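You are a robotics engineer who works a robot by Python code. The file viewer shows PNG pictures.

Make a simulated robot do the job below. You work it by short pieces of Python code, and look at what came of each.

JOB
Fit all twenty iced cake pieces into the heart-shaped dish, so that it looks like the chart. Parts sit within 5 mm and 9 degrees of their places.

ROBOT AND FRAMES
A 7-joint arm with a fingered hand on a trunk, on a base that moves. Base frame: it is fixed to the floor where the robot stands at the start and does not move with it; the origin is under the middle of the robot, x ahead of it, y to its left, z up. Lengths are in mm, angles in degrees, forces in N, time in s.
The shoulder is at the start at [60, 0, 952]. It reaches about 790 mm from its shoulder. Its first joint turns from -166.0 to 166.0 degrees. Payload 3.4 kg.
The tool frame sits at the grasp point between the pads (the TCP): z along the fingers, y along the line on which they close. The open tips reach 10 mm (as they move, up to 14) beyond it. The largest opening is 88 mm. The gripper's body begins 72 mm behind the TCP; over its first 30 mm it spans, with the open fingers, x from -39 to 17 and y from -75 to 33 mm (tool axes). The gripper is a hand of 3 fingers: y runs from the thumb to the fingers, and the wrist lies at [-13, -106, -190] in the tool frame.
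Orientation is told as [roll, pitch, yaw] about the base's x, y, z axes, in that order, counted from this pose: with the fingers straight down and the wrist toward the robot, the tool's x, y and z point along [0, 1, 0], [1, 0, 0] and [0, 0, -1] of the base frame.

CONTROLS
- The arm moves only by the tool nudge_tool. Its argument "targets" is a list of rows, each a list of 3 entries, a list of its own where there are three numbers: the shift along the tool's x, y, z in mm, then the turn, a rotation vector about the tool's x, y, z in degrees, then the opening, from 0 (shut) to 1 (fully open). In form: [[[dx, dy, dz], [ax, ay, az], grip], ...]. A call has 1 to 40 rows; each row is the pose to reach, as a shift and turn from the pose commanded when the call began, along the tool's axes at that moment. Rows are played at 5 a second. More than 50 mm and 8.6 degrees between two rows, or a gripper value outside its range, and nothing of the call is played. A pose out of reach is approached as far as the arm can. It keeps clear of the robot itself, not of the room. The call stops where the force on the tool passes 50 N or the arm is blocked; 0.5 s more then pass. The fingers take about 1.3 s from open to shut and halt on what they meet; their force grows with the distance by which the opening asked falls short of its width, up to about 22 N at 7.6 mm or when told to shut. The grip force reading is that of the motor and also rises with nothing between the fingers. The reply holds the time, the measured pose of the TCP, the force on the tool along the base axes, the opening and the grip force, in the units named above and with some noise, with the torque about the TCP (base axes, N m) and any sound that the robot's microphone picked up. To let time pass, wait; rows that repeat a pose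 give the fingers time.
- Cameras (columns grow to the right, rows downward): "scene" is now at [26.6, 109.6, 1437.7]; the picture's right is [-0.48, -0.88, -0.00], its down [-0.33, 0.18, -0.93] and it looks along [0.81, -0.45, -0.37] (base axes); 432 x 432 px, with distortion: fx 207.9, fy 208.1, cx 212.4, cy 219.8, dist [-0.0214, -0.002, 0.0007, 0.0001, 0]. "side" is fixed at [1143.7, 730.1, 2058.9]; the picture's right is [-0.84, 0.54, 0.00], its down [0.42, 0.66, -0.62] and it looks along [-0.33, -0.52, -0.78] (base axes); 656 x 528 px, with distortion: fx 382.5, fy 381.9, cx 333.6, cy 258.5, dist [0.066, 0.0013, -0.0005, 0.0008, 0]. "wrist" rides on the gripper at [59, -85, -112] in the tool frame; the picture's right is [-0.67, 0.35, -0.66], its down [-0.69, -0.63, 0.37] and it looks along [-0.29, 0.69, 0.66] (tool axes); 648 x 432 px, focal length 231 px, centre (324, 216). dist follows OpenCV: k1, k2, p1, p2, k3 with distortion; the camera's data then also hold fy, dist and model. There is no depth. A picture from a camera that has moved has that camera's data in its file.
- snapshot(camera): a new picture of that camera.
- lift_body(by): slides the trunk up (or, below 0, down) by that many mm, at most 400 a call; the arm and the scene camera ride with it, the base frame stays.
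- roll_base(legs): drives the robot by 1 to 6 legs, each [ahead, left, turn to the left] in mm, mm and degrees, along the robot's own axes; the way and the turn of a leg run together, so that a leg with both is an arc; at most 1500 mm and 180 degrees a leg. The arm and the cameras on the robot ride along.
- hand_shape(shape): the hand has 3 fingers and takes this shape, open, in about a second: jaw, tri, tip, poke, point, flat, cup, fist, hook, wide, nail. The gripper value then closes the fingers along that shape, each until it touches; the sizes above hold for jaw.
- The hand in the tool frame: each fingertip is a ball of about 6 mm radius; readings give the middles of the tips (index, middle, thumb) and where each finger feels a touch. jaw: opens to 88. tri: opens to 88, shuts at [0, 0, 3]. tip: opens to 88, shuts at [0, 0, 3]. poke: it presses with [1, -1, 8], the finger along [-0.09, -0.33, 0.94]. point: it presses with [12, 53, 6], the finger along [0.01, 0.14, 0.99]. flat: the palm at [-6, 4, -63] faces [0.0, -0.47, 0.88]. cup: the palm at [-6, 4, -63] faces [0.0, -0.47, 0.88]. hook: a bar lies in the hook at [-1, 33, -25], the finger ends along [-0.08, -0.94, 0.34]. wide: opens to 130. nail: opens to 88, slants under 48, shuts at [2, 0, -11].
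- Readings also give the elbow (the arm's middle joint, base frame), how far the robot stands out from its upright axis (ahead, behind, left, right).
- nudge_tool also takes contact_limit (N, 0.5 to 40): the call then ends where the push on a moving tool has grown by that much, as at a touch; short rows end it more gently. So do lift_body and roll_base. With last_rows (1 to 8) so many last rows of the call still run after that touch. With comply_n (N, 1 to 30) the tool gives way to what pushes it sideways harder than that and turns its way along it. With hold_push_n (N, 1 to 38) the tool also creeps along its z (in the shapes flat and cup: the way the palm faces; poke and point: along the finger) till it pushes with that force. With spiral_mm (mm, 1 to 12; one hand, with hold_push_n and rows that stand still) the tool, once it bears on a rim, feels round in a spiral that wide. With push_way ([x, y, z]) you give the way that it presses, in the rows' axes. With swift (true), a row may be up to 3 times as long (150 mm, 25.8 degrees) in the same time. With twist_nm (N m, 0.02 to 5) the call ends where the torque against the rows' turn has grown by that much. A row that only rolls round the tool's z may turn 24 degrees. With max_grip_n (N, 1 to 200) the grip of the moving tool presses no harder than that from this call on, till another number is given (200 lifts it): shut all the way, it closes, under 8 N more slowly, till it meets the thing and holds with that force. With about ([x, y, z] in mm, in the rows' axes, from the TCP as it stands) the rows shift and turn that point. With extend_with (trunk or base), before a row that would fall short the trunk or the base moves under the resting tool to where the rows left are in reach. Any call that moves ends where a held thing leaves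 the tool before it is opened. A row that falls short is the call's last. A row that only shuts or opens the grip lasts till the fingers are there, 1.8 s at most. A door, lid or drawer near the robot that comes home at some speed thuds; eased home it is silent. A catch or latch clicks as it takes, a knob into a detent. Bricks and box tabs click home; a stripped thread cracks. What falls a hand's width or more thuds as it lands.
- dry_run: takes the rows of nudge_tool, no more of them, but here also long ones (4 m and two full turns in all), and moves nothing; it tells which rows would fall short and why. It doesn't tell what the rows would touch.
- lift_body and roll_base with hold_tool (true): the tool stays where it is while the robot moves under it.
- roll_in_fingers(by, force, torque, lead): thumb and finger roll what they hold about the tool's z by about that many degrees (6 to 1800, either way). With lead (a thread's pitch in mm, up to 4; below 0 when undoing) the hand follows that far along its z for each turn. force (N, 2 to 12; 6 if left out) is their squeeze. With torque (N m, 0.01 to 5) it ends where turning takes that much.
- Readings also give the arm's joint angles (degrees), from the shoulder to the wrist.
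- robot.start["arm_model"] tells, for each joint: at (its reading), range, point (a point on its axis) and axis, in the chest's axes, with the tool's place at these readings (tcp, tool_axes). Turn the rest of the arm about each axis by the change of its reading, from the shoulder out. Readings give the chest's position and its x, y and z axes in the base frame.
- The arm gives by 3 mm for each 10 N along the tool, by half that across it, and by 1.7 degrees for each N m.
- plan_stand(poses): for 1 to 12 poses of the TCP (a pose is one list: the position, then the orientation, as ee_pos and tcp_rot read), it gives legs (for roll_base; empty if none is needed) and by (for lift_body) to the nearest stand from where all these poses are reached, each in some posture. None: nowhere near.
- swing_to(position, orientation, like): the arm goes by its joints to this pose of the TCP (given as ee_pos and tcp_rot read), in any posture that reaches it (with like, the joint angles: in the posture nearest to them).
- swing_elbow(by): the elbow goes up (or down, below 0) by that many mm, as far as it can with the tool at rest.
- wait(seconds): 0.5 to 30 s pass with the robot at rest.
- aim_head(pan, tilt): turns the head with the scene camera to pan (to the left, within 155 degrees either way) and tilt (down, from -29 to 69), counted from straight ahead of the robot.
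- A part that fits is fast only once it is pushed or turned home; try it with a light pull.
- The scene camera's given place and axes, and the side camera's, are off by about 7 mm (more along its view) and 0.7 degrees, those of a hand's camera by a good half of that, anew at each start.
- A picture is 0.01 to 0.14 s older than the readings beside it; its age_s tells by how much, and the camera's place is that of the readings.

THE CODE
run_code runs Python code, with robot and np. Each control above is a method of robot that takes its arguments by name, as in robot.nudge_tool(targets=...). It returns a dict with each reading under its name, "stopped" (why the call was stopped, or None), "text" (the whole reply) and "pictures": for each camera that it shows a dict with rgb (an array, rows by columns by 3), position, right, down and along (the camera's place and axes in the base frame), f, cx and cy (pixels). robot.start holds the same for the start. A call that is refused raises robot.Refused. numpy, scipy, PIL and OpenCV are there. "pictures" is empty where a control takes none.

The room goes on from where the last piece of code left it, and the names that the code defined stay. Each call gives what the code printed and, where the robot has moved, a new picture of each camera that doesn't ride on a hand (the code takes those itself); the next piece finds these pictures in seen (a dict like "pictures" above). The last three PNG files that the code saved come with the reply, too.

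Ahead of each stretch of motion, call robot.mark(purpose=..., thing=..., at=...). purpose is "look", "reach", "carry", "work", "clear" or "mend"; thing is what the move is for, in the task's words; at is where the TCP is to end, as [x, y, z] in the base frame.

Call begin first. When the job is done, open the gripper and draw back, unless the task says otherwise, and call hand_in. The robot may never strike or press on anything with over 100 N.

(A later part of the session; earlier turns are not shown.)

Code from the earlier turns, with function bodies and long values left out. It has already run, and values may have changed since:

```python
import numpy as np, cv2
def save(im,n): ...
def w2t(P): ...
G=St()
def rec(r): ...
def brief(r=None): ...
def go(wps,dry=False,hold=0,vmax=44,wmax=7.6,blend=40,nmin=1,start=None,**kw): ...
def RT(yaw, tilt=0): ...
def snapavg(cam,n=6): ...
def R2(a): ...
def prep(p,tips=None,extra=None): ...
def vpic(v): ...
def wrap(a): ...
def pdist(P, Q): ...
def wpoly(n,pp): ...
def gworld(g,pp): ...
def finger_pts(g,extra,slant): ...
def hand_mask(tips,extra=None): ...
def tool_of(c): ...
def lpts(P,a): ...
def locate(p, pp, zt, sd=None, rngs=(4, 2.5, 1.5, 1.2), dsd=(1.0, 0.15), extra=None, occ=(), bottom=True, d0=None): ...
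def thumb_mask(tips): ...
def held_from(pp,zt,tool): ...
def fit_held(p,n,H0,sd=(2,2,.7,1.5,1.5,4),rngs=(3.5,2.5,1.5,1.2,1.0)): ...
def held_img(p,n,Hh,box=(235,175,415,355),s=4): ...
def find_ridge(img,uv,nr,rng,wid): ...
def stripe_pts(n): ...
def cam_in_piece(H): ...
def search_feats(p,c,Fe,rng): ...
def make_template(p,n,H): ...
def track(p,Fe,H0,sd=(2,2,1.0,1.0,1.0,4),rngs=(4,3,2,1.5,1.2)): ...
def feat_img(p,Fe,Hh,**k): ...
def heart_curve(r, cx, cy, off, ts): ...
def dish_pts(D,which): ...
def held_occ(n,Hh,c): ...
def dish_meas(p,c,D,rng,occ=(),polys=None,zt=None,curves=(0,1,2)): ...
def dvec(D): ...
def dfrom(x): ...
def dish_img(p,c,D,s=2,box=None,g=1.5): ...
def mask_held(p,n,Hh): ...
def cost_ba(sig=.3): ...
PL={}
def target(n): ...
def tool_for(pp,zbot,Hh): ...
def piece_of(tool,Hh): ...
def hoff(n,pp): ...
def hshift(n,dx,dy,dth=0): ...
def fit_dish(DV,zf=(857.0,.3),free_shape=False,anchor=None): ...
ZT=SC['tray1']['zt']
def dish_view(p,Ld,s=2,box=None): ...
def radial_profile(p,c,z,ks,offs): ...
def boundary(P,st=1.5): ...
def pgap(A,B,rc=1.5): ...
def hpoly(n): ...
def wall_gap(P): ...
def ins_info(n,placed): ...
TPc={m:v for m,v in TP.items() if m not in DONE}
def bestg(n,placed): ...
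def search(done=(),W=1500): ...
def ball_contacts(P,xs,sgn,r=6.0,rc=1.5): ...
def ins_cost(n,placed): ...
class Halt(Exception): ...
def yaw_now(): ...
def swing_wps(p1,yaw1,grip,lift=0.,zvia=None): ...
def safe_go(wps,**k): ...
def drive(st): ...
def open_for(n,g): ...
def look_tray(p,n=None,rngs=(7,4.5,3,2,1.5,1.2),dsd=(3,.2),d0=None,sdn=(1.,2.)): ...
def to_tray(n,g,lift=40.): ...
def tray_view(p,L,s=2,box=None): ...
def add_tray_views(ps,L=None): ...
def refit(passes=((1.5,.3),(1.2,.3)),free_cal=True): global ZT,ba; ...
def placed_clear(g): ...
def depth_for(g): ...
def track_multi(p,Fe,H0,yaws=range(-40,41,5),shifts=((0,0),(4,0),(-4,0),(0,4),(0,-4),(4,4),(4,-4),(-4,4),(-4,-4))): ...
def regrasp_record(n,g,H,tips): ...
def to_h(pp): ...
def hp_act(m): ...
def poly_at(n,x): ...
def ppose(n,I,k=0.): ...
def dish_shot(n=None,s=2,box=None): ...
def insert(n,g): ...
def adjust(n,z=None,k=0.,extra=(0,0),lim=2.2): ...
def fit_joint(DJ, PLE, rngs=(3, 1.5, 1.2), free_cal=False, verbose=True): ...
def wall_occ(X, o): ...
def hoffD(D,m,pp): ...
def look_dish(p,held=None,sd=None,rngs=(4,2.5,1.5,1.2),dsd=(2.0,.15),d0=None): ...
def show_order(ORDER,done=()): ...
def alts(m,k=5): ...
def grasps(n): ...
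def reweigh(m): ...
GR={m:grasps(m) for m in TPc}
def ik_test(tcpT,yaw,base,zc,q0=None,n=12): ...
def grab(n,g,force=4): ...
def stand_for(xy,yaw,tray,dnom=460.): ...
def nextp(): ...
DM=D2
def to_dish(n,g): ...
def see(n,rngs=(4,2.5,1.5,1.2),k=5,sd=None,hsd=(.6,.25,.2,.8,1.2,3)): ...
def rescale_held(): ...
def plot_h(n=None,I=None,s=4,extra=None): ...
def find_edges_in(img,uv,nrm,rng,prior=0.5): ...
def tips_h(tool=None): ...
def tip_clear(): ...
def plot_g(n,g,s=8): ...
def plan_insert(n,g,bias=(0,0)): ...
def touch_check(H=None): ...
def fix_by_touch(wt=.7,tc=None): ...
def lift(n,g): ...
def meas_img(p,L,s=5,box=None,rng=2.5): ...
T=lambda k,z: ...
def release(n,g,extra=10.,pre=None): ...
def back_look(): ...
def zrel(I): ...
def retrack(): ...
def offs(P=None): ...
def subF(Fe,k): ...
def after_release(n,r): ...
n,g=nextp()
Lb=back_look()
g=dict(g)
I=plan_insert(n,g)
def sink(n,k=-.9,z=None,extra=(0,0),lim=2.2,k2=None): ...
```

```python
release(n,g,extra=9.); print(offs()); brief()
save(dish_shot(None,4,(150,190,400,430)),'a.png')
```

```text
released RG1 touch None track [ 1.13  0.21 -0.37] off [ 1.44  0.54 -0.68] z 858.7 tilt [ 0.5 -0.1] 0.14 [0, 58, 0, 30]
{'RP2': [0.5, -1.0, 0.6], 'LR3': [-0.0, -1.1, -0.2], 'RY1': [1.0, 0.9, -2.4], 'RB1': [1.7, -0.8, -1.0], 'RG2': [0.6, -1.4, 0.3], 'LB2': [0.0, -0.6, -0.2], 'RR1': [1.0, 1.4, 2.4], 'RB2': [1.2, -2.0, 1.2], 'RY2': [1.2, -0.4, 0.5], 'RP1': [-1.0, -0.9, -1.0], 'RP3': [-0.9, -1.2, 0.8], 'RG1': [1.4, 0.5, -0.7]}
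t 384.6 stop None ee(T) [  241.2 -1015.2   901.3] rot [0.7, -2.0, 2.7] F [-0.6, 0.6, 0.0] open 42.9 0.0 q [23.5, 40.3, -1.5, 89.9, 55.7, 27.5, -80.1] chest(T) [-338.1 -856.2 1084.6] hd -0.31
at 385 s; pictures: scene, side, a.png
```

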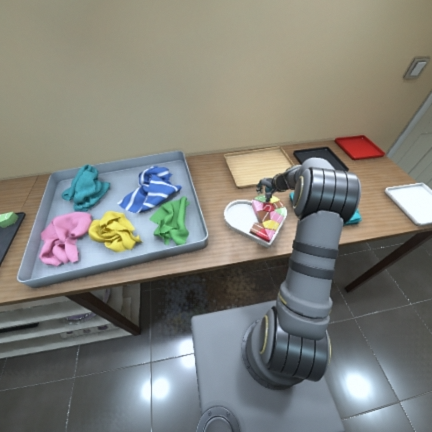

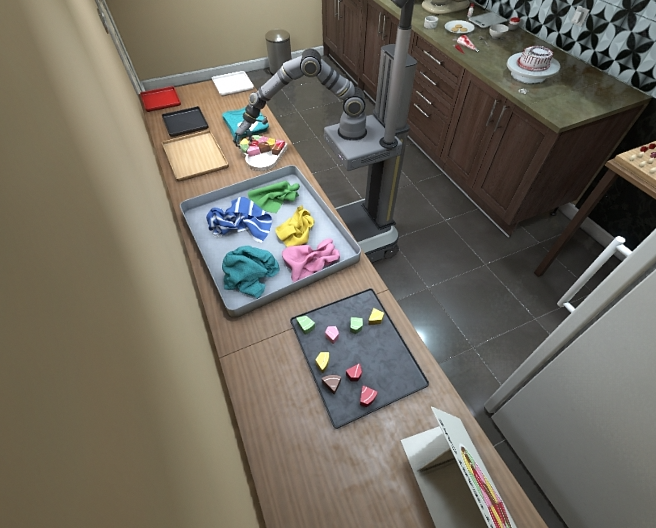

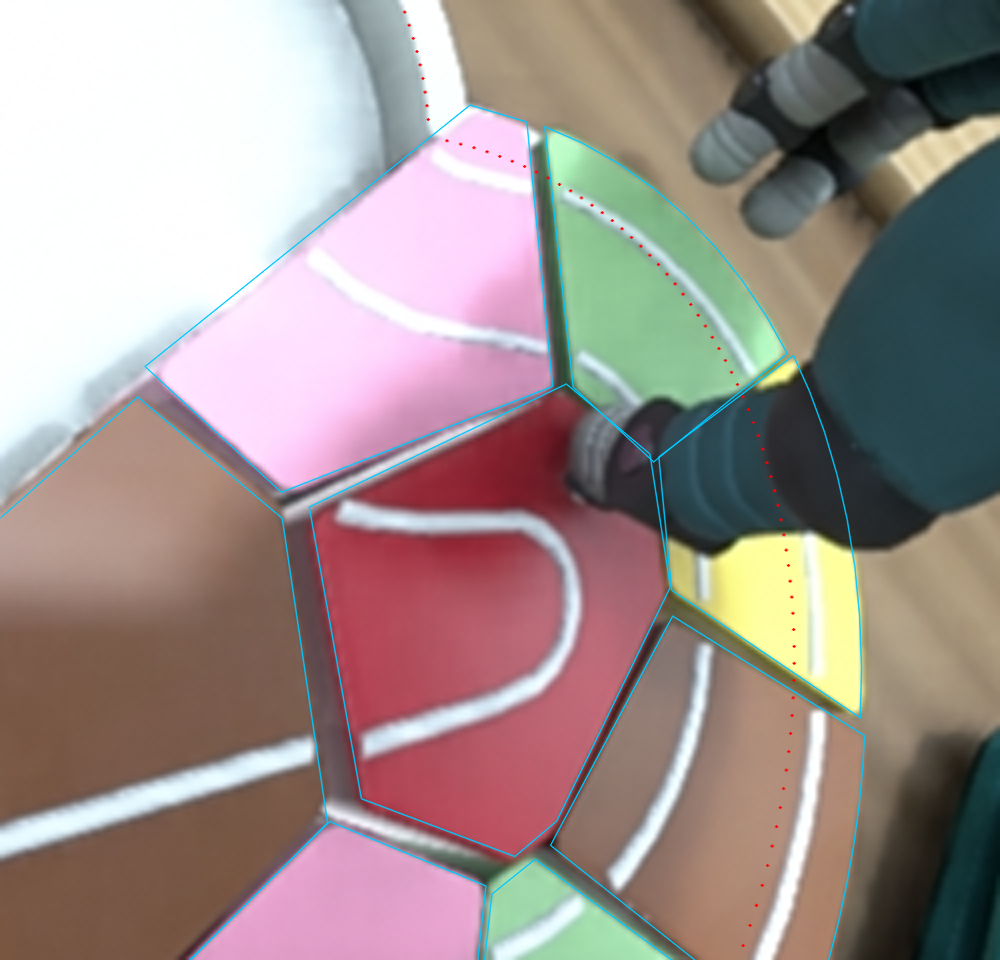

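```python
n,g=nextp(); alts(n,8); print({k:v for k,v in g.items() if k in ('ph','off','ang','f1','fa','w','tray','y0','y1')})
def plot_tray(n,g,s=3,op=None):
    im=np.full((420*s//1,420*s//1,3),255,np.uint8); tf=lambda P:(lambda Q:np.round(np.c_[400-Q[:,1],430-Q[:,0]]*s*16).astype(np.int32))(np.array([w2t(np.r_[q,0])[:2] for q in P]))
    for m in TPc:
        cv2.fillPoly(im,[tf(wpoly(m,TPc[m]))],(200,200,200),cv2.LINE_AA,4); cv2.putText(im,m,tuple((tf(TPc[m][None,:2])[0]//16-[18,-5]).tolist()),0,.55,(0,0,0),1)
    F=finger_pts(g,4.0,5.0)@R2(TPc[n][2]).T+TPc[n][:2]
    for q in F: cv2.circle(im,tuple(tf(q[None])[0].tolist()),6*s*16,(200,0,200),1,cv2.LINE_AA,4)
    print({m:round(float(pdist(wpoly(m,TPc[m]),F)[0].min()-6.5),1) for m in TPc if m!=n})
    return im
save(plot_tray(n,g),'a.png')
seen_=[]
for j,g_ in sorted(enumerate(GR[n]),key=lambda a:a[1]['base']):
    tc=min([d for m,d in g_['tray'].items() if m in TPc]+[99])
    if tc>2.5 and all(abs(wrap(g_['ph']-s))>8 for s in seen_) and len(seen_)<8:
        seen_.append(g_['ph']); print(j,'ph',g_['ph'],'q',round(g_['q']),'w',round(g_['w']),g_['ang'],g_['fa'],'off',g_['off'],'yaw',round(g_['y0']),round(g_['y1']),round(g_['yc']),'tray',round(tc,1),'dish',round(placed_clear(g_),1))
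```

```text
LR2 q 15 ph 93.0 w 46 (5, 4, 18) 0.25 12 off 3.0 yaw 5 4 yc -1.1
    LR2 q 16 ph 354.0 w 38 (5, 5, 21) 0.22 14 off 4.0 yaw -94 -95 yc 105.4
    LR2 q 18 ph 201.0 w 39 (6, -8, 20) 0.23 13 off 0.0 yaw 113 112 yc 12.5
    LR2 q 18 ph 261.0 w 46 (-8, -10, -17) 0.84 15 off -1.0 yaw 173 172 yc 367.1
    LR2 q 19 ph 180.0 w 36 (28, -27, -1) 0.42 14 off 2.0 yaw 92 91 yc 6.6
    LR2 q 21 ph 159.0 w 38 (-6, -7, -21) 0.83 19 off -3.0 yaw 71 70 yc 3.1
    LR2 q 31 ph 15.0 w 37 (-14, -15, -14) 1.0 21 off -4.0 yaw -73 -74 yc 36.8
    LR2 q 35 ph 72.0 w 48 (26, -73, -3) 1.0 23 off -5.0 yaw -16 -17 yc -0.9
{'ph': np.float64(93.0), 'w': np.float64(44.68663124631324), 'ang': (5, 4, 19), 'off': np.float64(5.0), 'f1': 0.25, 'fa': 13, 'tray': {'LB1': 1.0545540059145253, 'LR1': 39.78497873214262, 'LY2': 59.98672486847704, 'LB2': 40.340596547944436, 'RP1': 42.105717647105564, 'RG2': 62.18888534376879, 'RB2': 12.815518506268788}, 'y0': 5.464227303680985, 'y1': 4.37695039666724}
{'LB1': 1.3, 'LR1': 40.0, 'LG1': 196.6, 'LY1': 161.0, 'LP1': 117.9, 'LY2': 60.1, 'LG2': 125.8}
156 ph 96.0 q 21 w 44 (15, 2, 22) 17 off 6.0 yaw 8 7 -1 tray 2.7 dish -19.2
315 ph 183.0 q 18 w 36 (25, -30, 4) 12 off 1.0 yaw 95 94 7 tray 8.4 dish -19.8
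259 ph 159.0 q 21 w 38 (-6, -7, -21) 19 off -3.0 yaw 71 70 3 tray 11.8 dish -19.3
357 ph 201.0 q 18 w 39 (6, -8, 20) 13 off 0.0 yaw 113 112 13 tray 6.5 dish -19.3
294 ph 174.0 q 22 w 37 (34, -21, -7) 15 off 4.0 yaw 86 85 5 tray 7.5 dish -19.8
336 ph 192.0 q 23 w 37 (16, -41, 12) 17 off -2.0 yaw 104 103 10 tray 6.2 dish -19.6
175 ph 105.0 q 30 w 46 (35, -8, 30) 28 off 5.0 yaw 17 16 -1 tray 6.6 dish -17.8
113 ph 78.0 q 34 w 48 (20, -77, 3) 16 off -8.0 yaw -10 -11 -1 tray 3.0 dish -19.8
at 385 s; pictures: a.png
```

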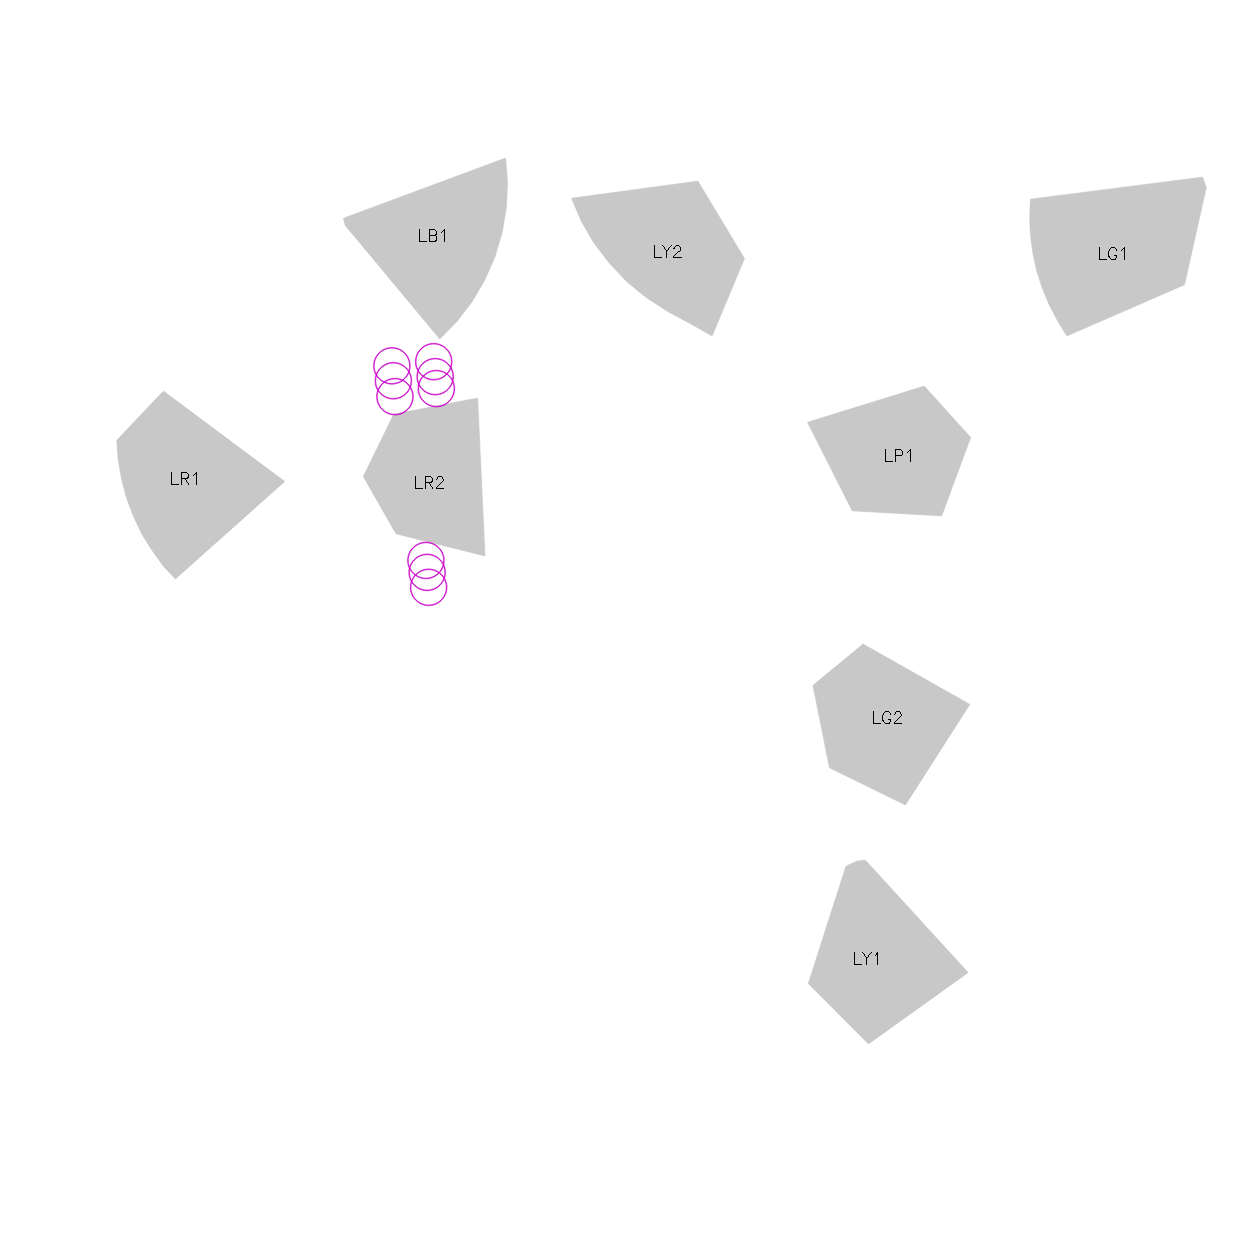

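```python
g=min([a for a in GR[n] if a['ph']==93 and abs(a['off']-2)<=1],key=lambda a:abs(a['off']-2)); print(g['off'],g['ang'],g['fa'],g['w'])
L=to_tray(n,g)
save(tray_view(G.hov,L),'a.png'); save(plot_g(n,g,5),'c.png'); Lb=back_look()
```

```text
2.0 (6, 6, 19) 13 46.01898263891451
stand [-306.     17.96] [466.7  27.7 -22.2  -1. ]
t 395.1 stop None ee(T) [271.5 256.2 915.9] rot [-0.1, -0.2, -1.9] F [0.4, 0.6, -0.3] open 53.2 0.0 q [-48.8, 43.3, -29.3, 87.2, 11.2, 19.3, 17.6] chest(T) [-304.8   24.  1083.1] hd -0.22
d [-0.48 -0.55 -0.22 -0.03  0.05 -0.03] med 0.15 piece [0.01 0.11 0.04] [0.2  0.21 0.56] 63 0.12812005301580606
{'RP2': 0, 'LR3': 0, 'RY1': 0, 'RB1': 0, 'RG2': 0, 'LB2': 0, 'RR1': 0, 'RB2': 0, 'RY2': 0, 'RP1': 0, 'RP3': 0, 'RG1': 0} 25 {'RP2': [0.5, -1.0, 0.6], 'LR3': [-0.0, -1.1, -0.2], 'RY1': [1.0, 0.9, -2.4], 'RB1': [1.7, -0.8, -1.0], 'RG2': [0.6, -1.4, 0.3], 'LB2': [0.0, -0.6, -0.2], 'RR1': [1.0, 1.4, 2.4], 'RB2': [1.2, -2.0, 1.2], 'RY2': [1.2, -0.4, 0.5], 'RP1': [-1.0, -0.9, -1.0], 'RP3': [-0.9, -1.2, 0.8], 'RG1': [1.4, 0.5, -0.7]}
at 395 s; pictures: scene, side, a.png, c.png
```

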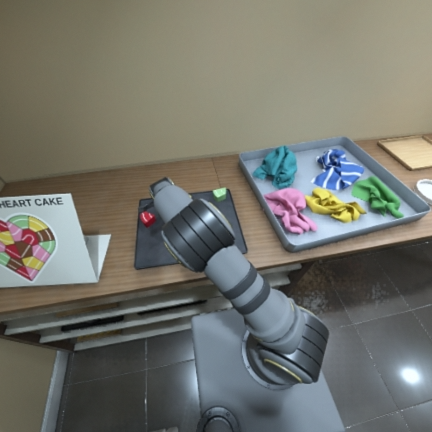

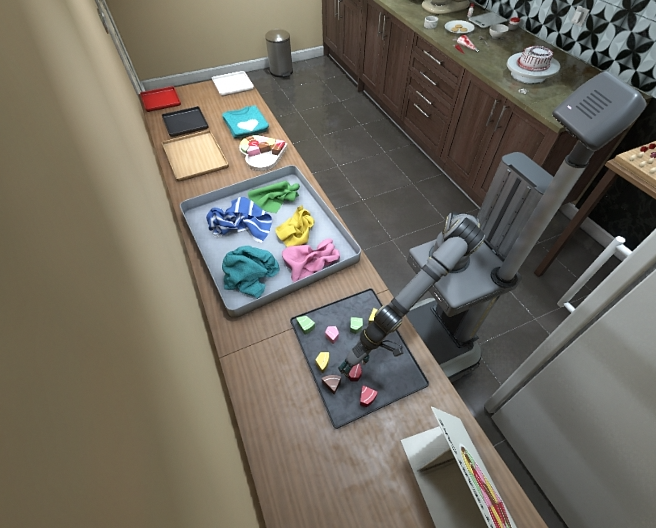

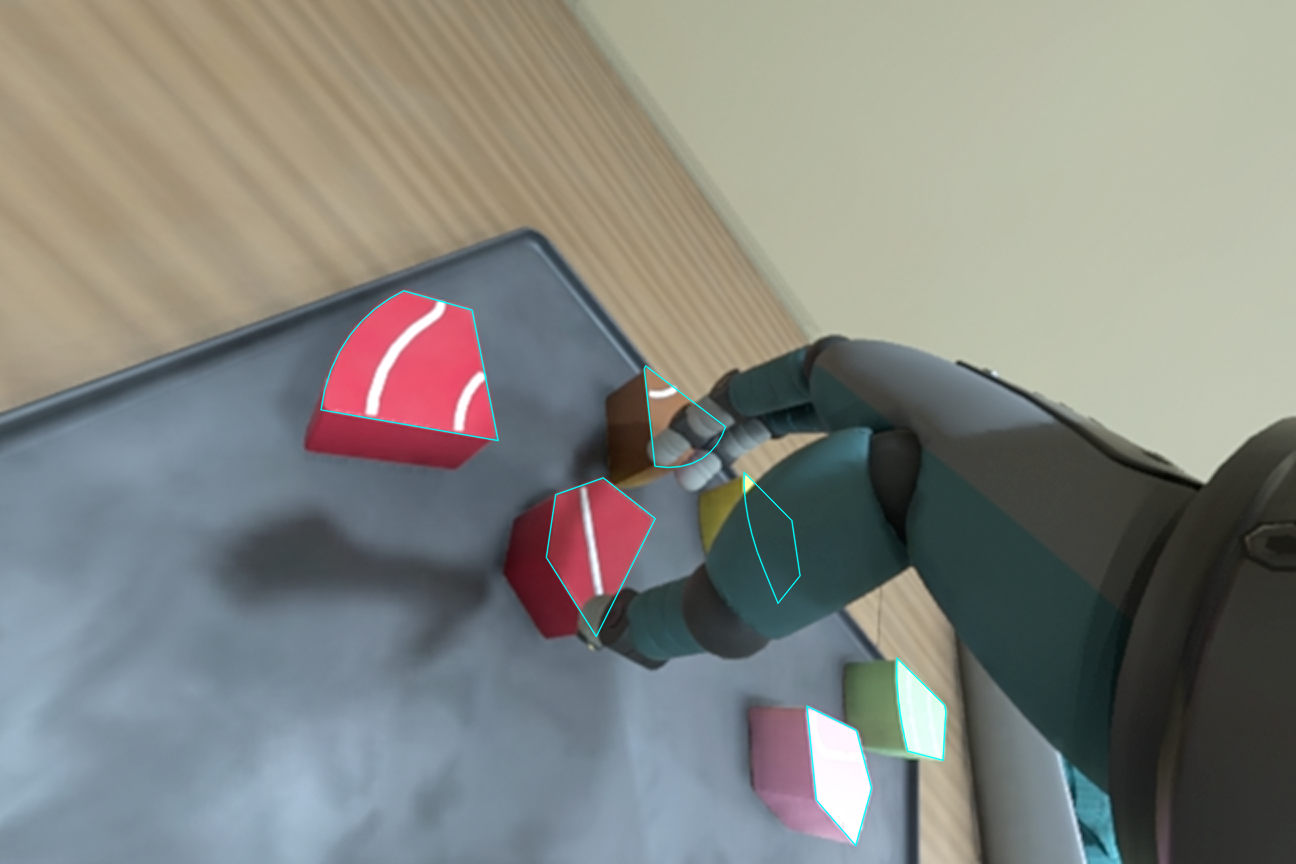

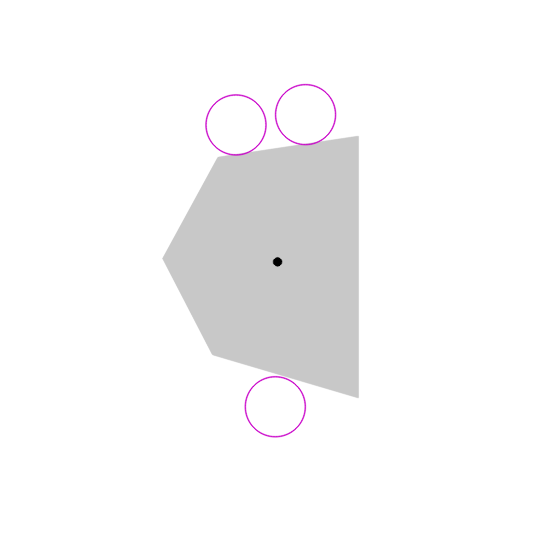

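```python
grab(n,g); lift(n,g)
G.fx=(.8,-.6,.4); to_dish(n,g); G.fx=None; print(offs(G.L['pp']),G.L['cnt'],zrel(G.I))
save(plot_h(n,G.I),'b.png'); save(dish_shot(n,2),'c.png'); F=retrack()
```

```text
t 396.8 stop None ee(T) [272.2 258.8 885.7] rot [0.0, 0.4, -1.8] F [-0.5, 0.9, 0.0] open 53.2 0.0 q [-47.6, 47.1, -27.6, 86.2, 12.0, 16.8, 17.9] chest(T) [-304.8   24.1 1083.1] hd -0.22
[None, [-9.8, 46.9, -1.6], None]
Traceback (most recent call last):
  File "code146", line 1, in <module>
    grab(n,g); lift(n,g)
    ~~~~^^^^^
  File "code71", line 6, in grab
    if r['stopped'] or r.get('touch'): brief(); print(r.get('touch')); raise Halt('touch on the way down')
                                                                       ^^^^^^^^^^^^^^^^^^^^^^^^^^^^^^^^^^^
Halt: touch on the way down
at 397 s; pictures: scene, side
```

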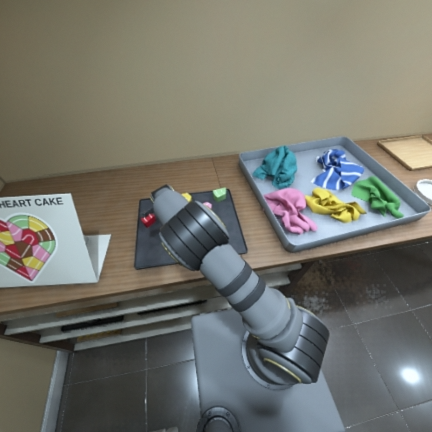

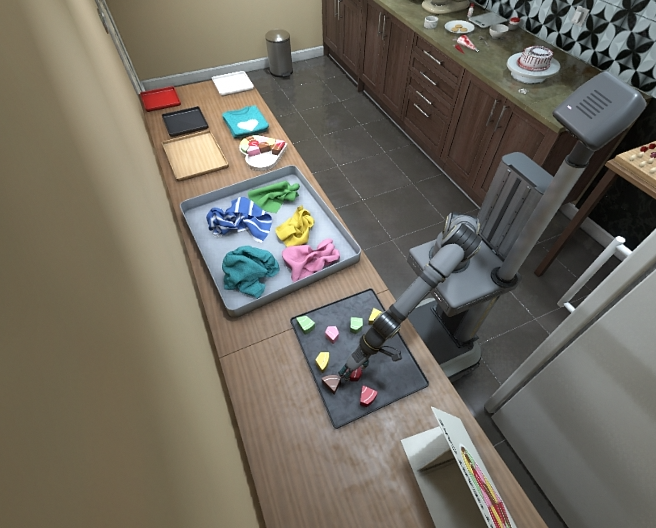

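```python
G.wa=prep(snapavg('wrist',5)); La=locate(G.wa,TPc,{m:ZT for m in TPc},{m:((2.,3.) if m=='LB1' else (.25,.4)) for m in TPc},(5,3,2,1.5,1.2),(1.5,.15))
print({m:(La['pp'][m]-TPc[m]).round(1).tolist() for m in TPc},La['cnt'],La['d'])
xy,_=gworld(g,La['pp'][n]); Rg=RT(g['y0']); pg=np.r_[xy,ZT-depth_for(g)+3.1]; print(Rg.T@(La['tool'][0]-pg))
save(tray_view(G.wa,La,4,(200,130,440,360)),'a.png')
```

```text
{'LB1': [0.4, 0.3, 0.1], 'LR1': [-0.1, 0.1, -0.1], 'LG1': [-0.1, -0.0, -0.1], 'LY1': [0.0, 0.0, 0.0], 'LP1': [0.0, -0.1, 0.1], 'LY2': [0.0, 0.0, 0.0], 'LR2': [0.1, 0.0, -0.0], 'LG2': [0.0, 0.0, 0.0]} {'LB1': 29, 'LR1': 69, 'LG1': 49, 'LY1': 0, 'LP1': 61, 'LY2': 0, 'LR2': 45, 'LG2': 0} [ 1.35 -0.06  0.41  0.07  0.04 -0.07]
[ 1.65  0.05 -0.99]
at 397 s; pictures: a.png
```

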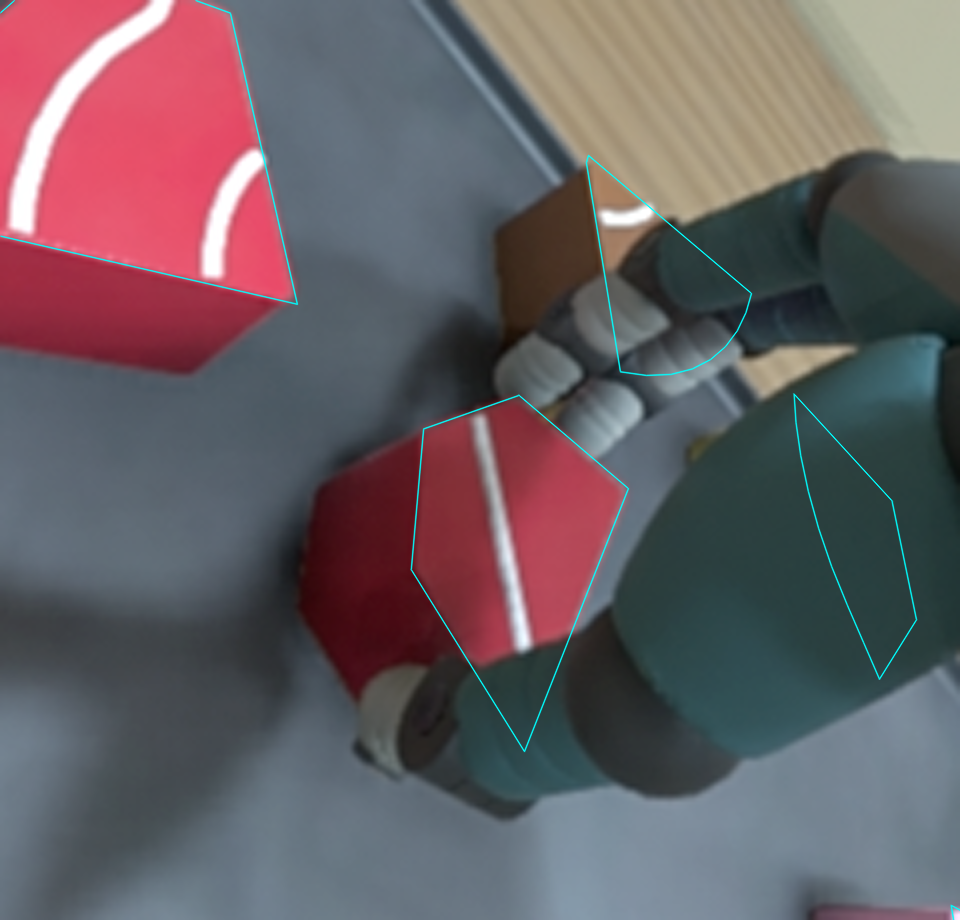

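```python
TPc['LB1']=La['pp']['LB1']
def close_on(n,g,La,force=4):
    G.La=La; G.Ha=held_from(La['pp'][n],ZT,La['tool']); G.Fe=make_template(G.wa,n,G.Ha)
    r=rec(robot.nudge_tool(targets=[[[0,0,0],[0,0,0],0.0]],max_grip_n=force)); G.grip=0.
    G.wb=prep(snapavg('wrist',3)); F0=track(G.wa,G.Fe,G.Ha); F=track(G.wb,G.Fe,G.Ha,sd=(2,2,.7,.8,.8,5),rngs=(5,4,3,2,1.5,1.2)); G.H=F['H']
    print('closed',r['opening'],'of',round(g['w'],1),r['finger_force'],'touch',r.get('touch'),'moved',F['x'],F['med'],F['n'],F0['n'])
    t=r.get('touch') or [None]*3
    if t[2] is None or (t[0] is None and t[1] is None) or abs(r['opening']-g['w']+5.2)>3.5 or np.abs(F['x'][3:5]).max()>2.5 or sum(F['n'])<.7*sum(F0['n']):
        save(np.hstack([feat_img(G.wa,G.Fe,G.Ha),feat_img(G.wb,G.Fe,G.H)]),'a.png'); raise Halt('grip')
close_on(n,g,La); lift(n,g)
G.fx=(.8,-.6,.4); to_dish(n,g); G.fx=None; print(offs(G.L['pp']),G.L['cnt'],zrel(G.I))
save(plot_h(n,G.I),'b.png'); save(dish_shot(n,2),'c.png'); F=retrack()
```

```text
closed 40.2 of 46.0 3.7 touch [[5.1, 19.5, 3.5], [-9.5, 20.5, 3.6], [-1.5, -23.9, 1.6]] moved [-0.39 -1.31 -0.35  0.28  0.73  1.73] 0.12 [27, 57, 15, 21] [23, 65, 15, 23]
lifted 40.3 4.1 [-0.36 -0.23  0.35 -0.35  1.3  -1.25] 0.15 [27, 56, 13, 20] tilt [-1.97 -0.27] top z in tool -1.2
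touch [(-0.4, -4.4), (-0.3, -5.4), (1.17, -4.4)] shift -0.53
{'x': [0.8, -0.6, 0.4], 'e': [-0.64, 0.77], 'dist': 3.18, 'mode': 1, 'clear': 2.9, 'fc': np.float64(-19.3), 'rc': np.float64(31.8), 'ztcp': 902.2, 'mingap': 0.93}
stand [-378.   -698.69] [458.7 -36.7  41.8  -0.2] yaw 5
t 407.5 stop None ee(T) [ 155.4 -950.   924.5] rot [-2.0, 0.4, -2.4] F [-0.6, -0.1, -0.6] open 39.4 4.0 q [27.3, 37.3, -11.2, 89.6, 54.5, 34.6, -81.0] chest(T) [-376.8 -701.2 1083.7] hd 0.01
  held [-0.8 -0.4  0.  -0.2 -1.  -0.9] 0.17 [24, 52, 9, 20] | dish d [ 0.6 -0.4  0.2] 0.16 178 | off [-0.33  2.39  0.87] z 896.1 tilt [-0.  1.] {'RP2': [0.3, -0.5, -0.4], 'RG2': [-0.1, 0.8, -0.4], 'LB2': [-0.6, 0.0, -0.1], 'RB2': [1.3, -0.5, -0.9], 'RY2': [-0.5, 0.1, 0.1], 'RP3': [-0.5, 0.0, 0.0]}
{'RP2': [0.9, -0.6, 0.2], 'LR3': [-0.0, -1.3, 0.5], 'RY1': [1.0, 0.9, -2.4], 'RB1': [1.8, -0.4, -0.6], 'RG2': [-0.1, -1.7, -0.2], 'LB2': [0.0, -1.1, -0.3], 'RR1': [1.0, 1.4, 2.4], 'RB2': [1.6, -0.6, 0.2], 'RY2': [1.1, -0.9, 0.6], 'RP1': [-1.0, -0.9, -1.0], 'RP3': [-0.8, -1.7, 0.8], 'RG1': [1.5, 0.6, -0.7]} {'RP2': 42, 'LR3': 16, 'RY1': 0, 'RB1': 22, 'RG2': 42, 'LB2': 48, 'RR1': 0, 'RB2': 23, 'RY2': 50, 'RP1': 1, 'RP3': 18, 'RG1': 1} 872.7443049035238
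loose track [-0.7 -0.7 -0.2 -0.4 -0.9 -1.3] 0.16 [24, 51, 15, 20] [(0.09, -6.0), (1.04, -6.1), (0.27, -4.5)]
at 407 s; pictures: scene, side, a.png, b.png, c.png
```

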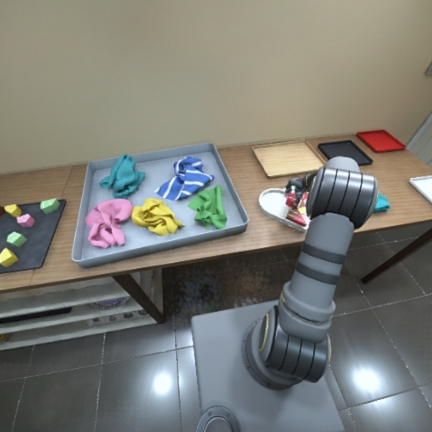

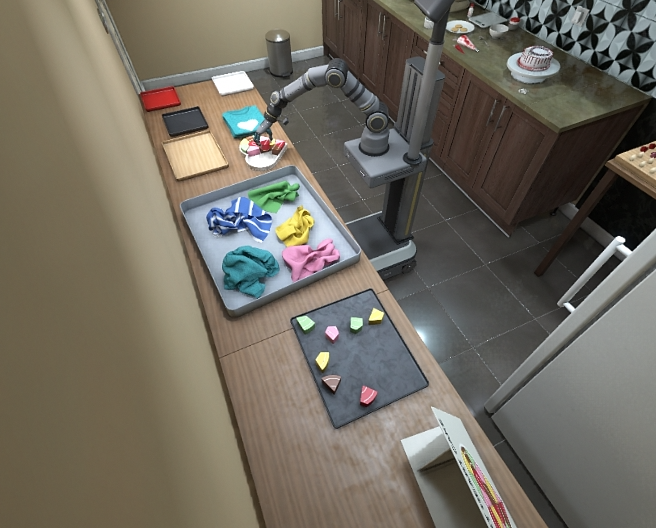

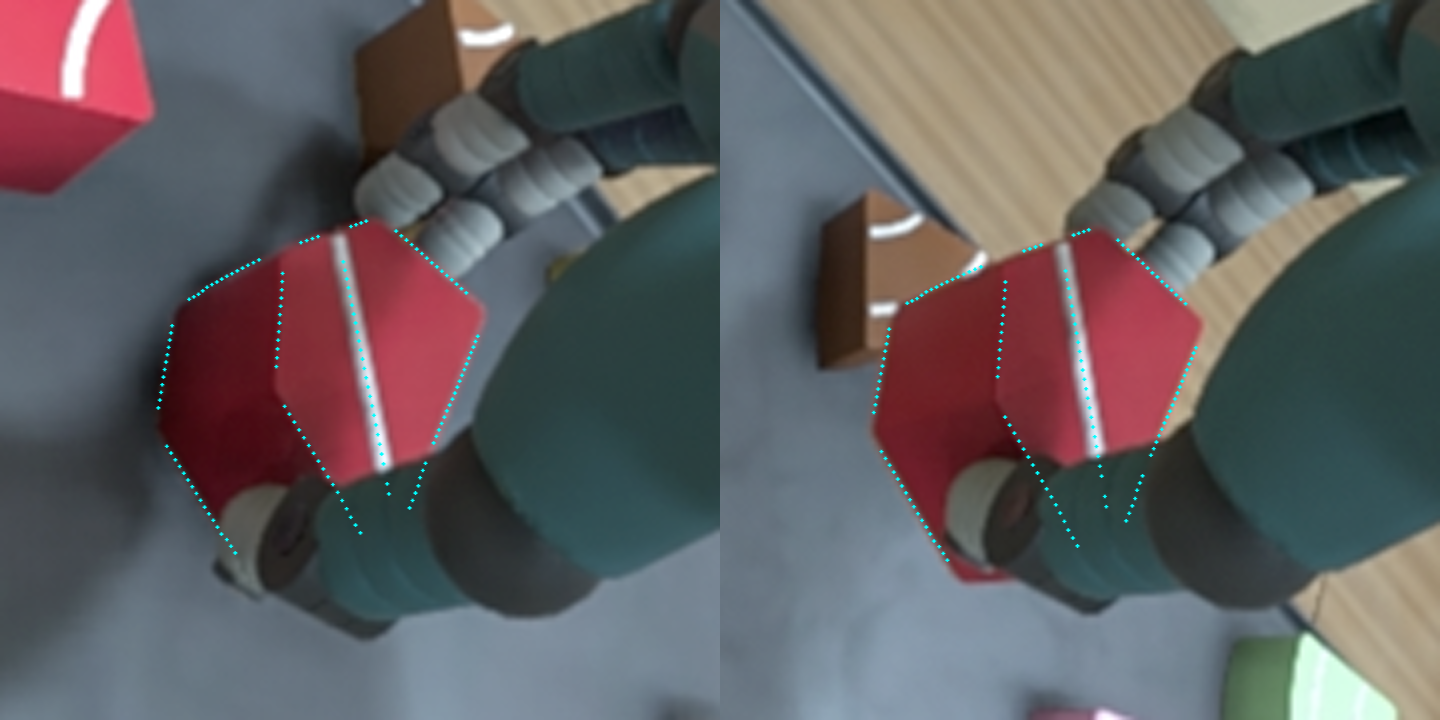

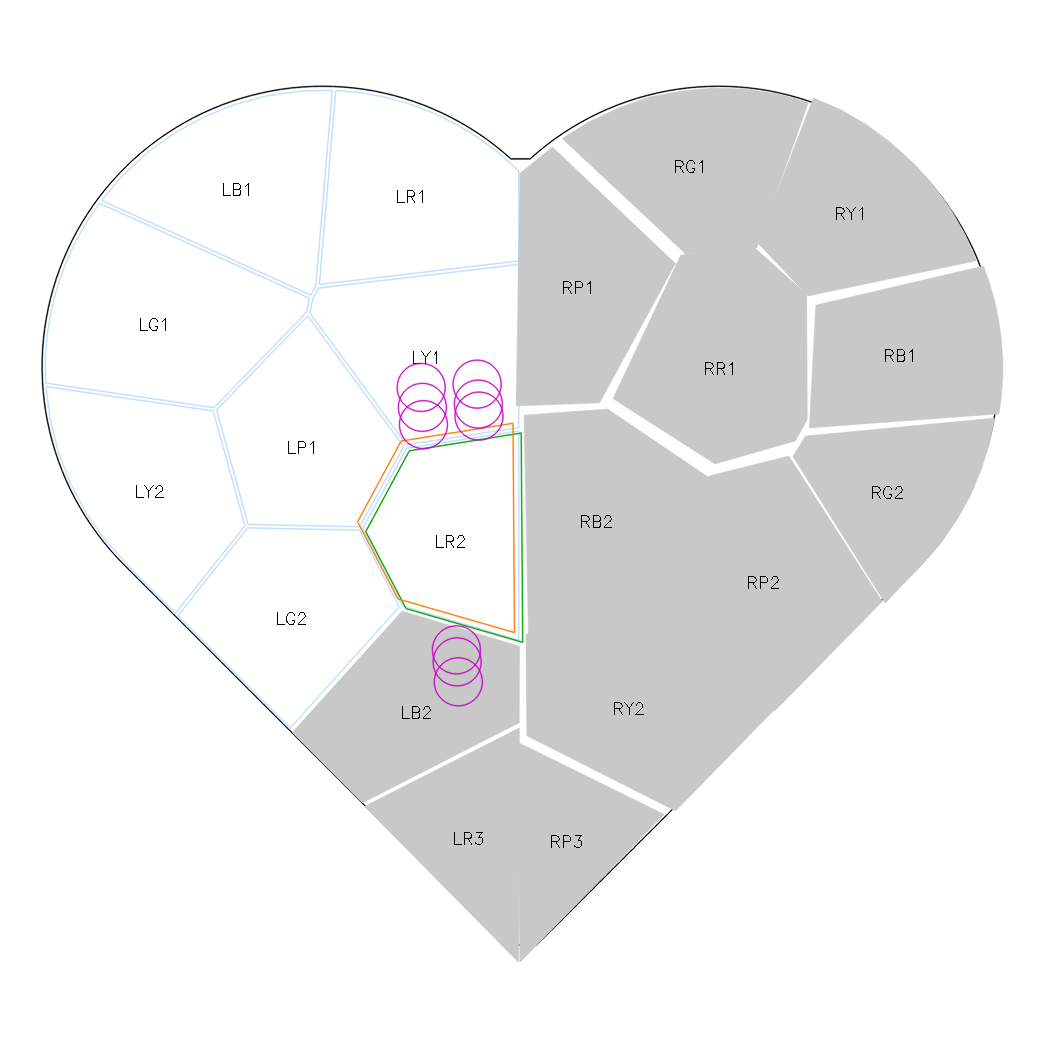

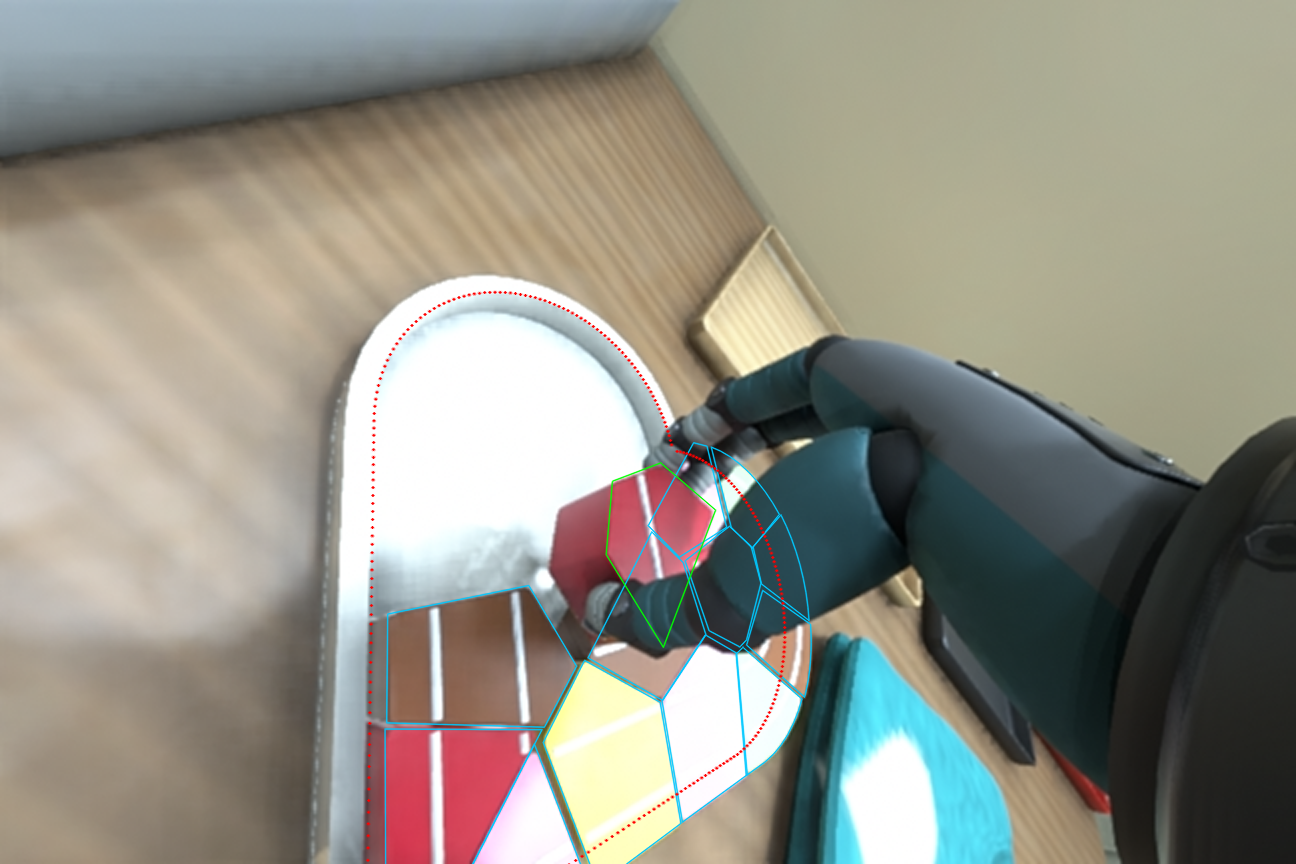

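```python
G.H0=G.H=F['H']; G.I['x']=np.array([.7,-.6,.2]); G.I['dist']=3.6
def finish(n,g,r,tol=1.0,extra=9.,box=(170,180,400,430),zmax=873.9):
    brief(); tip_clear(); o=hoff(n,G.pc[0]); save(dish_shot(n,4,box),'b.png')
    if r['stopped'] is None and G.pc[1]<zmax and np.abs(o[:2]-G.I['x'][:2]).max()<tol and abs(r['wrist_force'][2])<1.6:
        release(n,g,extra=extra); print(offs()); save(dish_shot(None,4,box),'a.png'); return True
    print('not released',G.last['touch'])
r=insert(n,g); finish(n,g,r)
```

```text
stop: None [-0.7, 0.1, -0.8] zr 872.9
  held [ 0.4  0.5 -0.2  0.5  1.1  0.2] 0.19 [15, 51, 15, 20] | dish d [ 0.1  1.4 -0.2] 0.13 221 | off [0.2  0.43 0.51] z 872.2 tilt [-0.  -1.2] {'RP2': [0.6, -0.6, -0.4], 'RG2': [-0.0, 0.8, -0.4], 'LB2': [0.3, -0.6, 0.9]}
t 409.9 stop None ee(T) [ 152.7 -952.6  900.1] rot [-0.9, 0.2, -3.0] F [-0.7, 0.1, -0.8] open 38.8 4.3 q [29.8, 40.1, -8.7, 89.9, 57.7, 32.7, -84.9] chest(T) [-376.8 -701.2 1083.7] hd 0.01
index [-26.5 134.5] z 895.8 {} wall 68.6
middle [-10.5 136.5] z 896.1 {'RB2': 5.5, 'RP1': 3.8} wall 62.3
thumb [-18.   82.7] z 897.1 {'LB2': -7.0} wall 45.7
not released [[5.7, 20.1, 3.5], [-10.3, 21.1, 3.4], [-2.3, -24.6, 4.3]]
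at 410 s; pictures: scene, side, b.png
```

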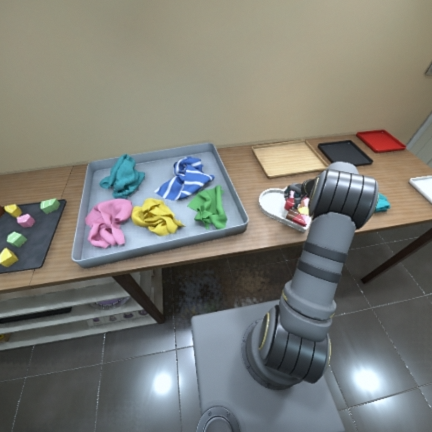

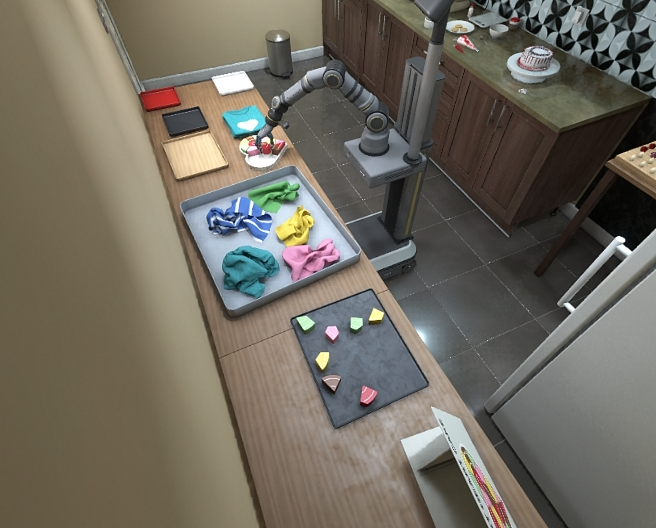

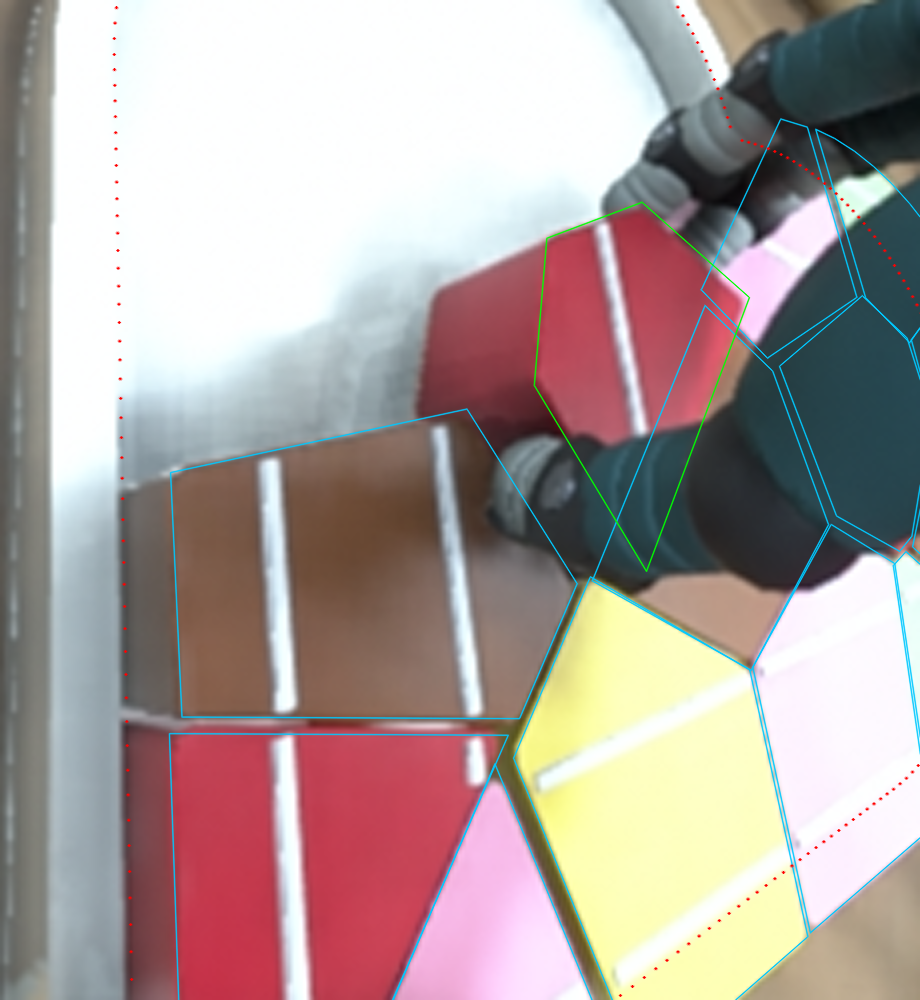

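```python
release(n,g,extra=9.,pre=np.array([.4,-.9,1.2])); brief(); print(offs())
save(dish_shot(None,4,(170,180,400,430)),'a.png')
```

```text
released LR2 touch None track [1.16 0.76 1.99] off [1.33 0.43 2.07] z 858.7 tilt [ 0.1 -0.9] 0.13 [0, 55, 0, 21]
t 411.4 stop None ee(T) [ 151.  -952.9  901.3] rot [-0.9, 0.2, -3.0] F [0.6, 0.3, 0.2] open 48.6 0.0 q [29.9, 39.8, -8.6, 90.3, 57.7, 32.7, -85.1] chest(T) [-376.8 -701.3 1083.7] hd 0.01
{'RP2': [1.0, -0.4, 0.2], 'LR3': [-0.0, -1.3, -0.2], 'RY1': [1.0, 0.9, -2.4], 'RB1': [1.7, -0.4, -0.7], 'RG2': [-0.1, -1.6, -0.2], 'LB2': [0.4, -0.4, 0.6], 'RR1': [1.0, 1.4, 2.4], 'RB2': [1.5, -0.3, 1.0], 'RY2': [1.3, -0.7, 0.4], 'RP1': [-1.0, -0.9, -1.0], 'RP3': [-0.7, -1.6, 0.8], 'RG1': [1.4, 0.5, -0.7], 'LR2': [1.3, 0.4, 2.1]}
at 411 s; pictures: scene, side, a.png
```

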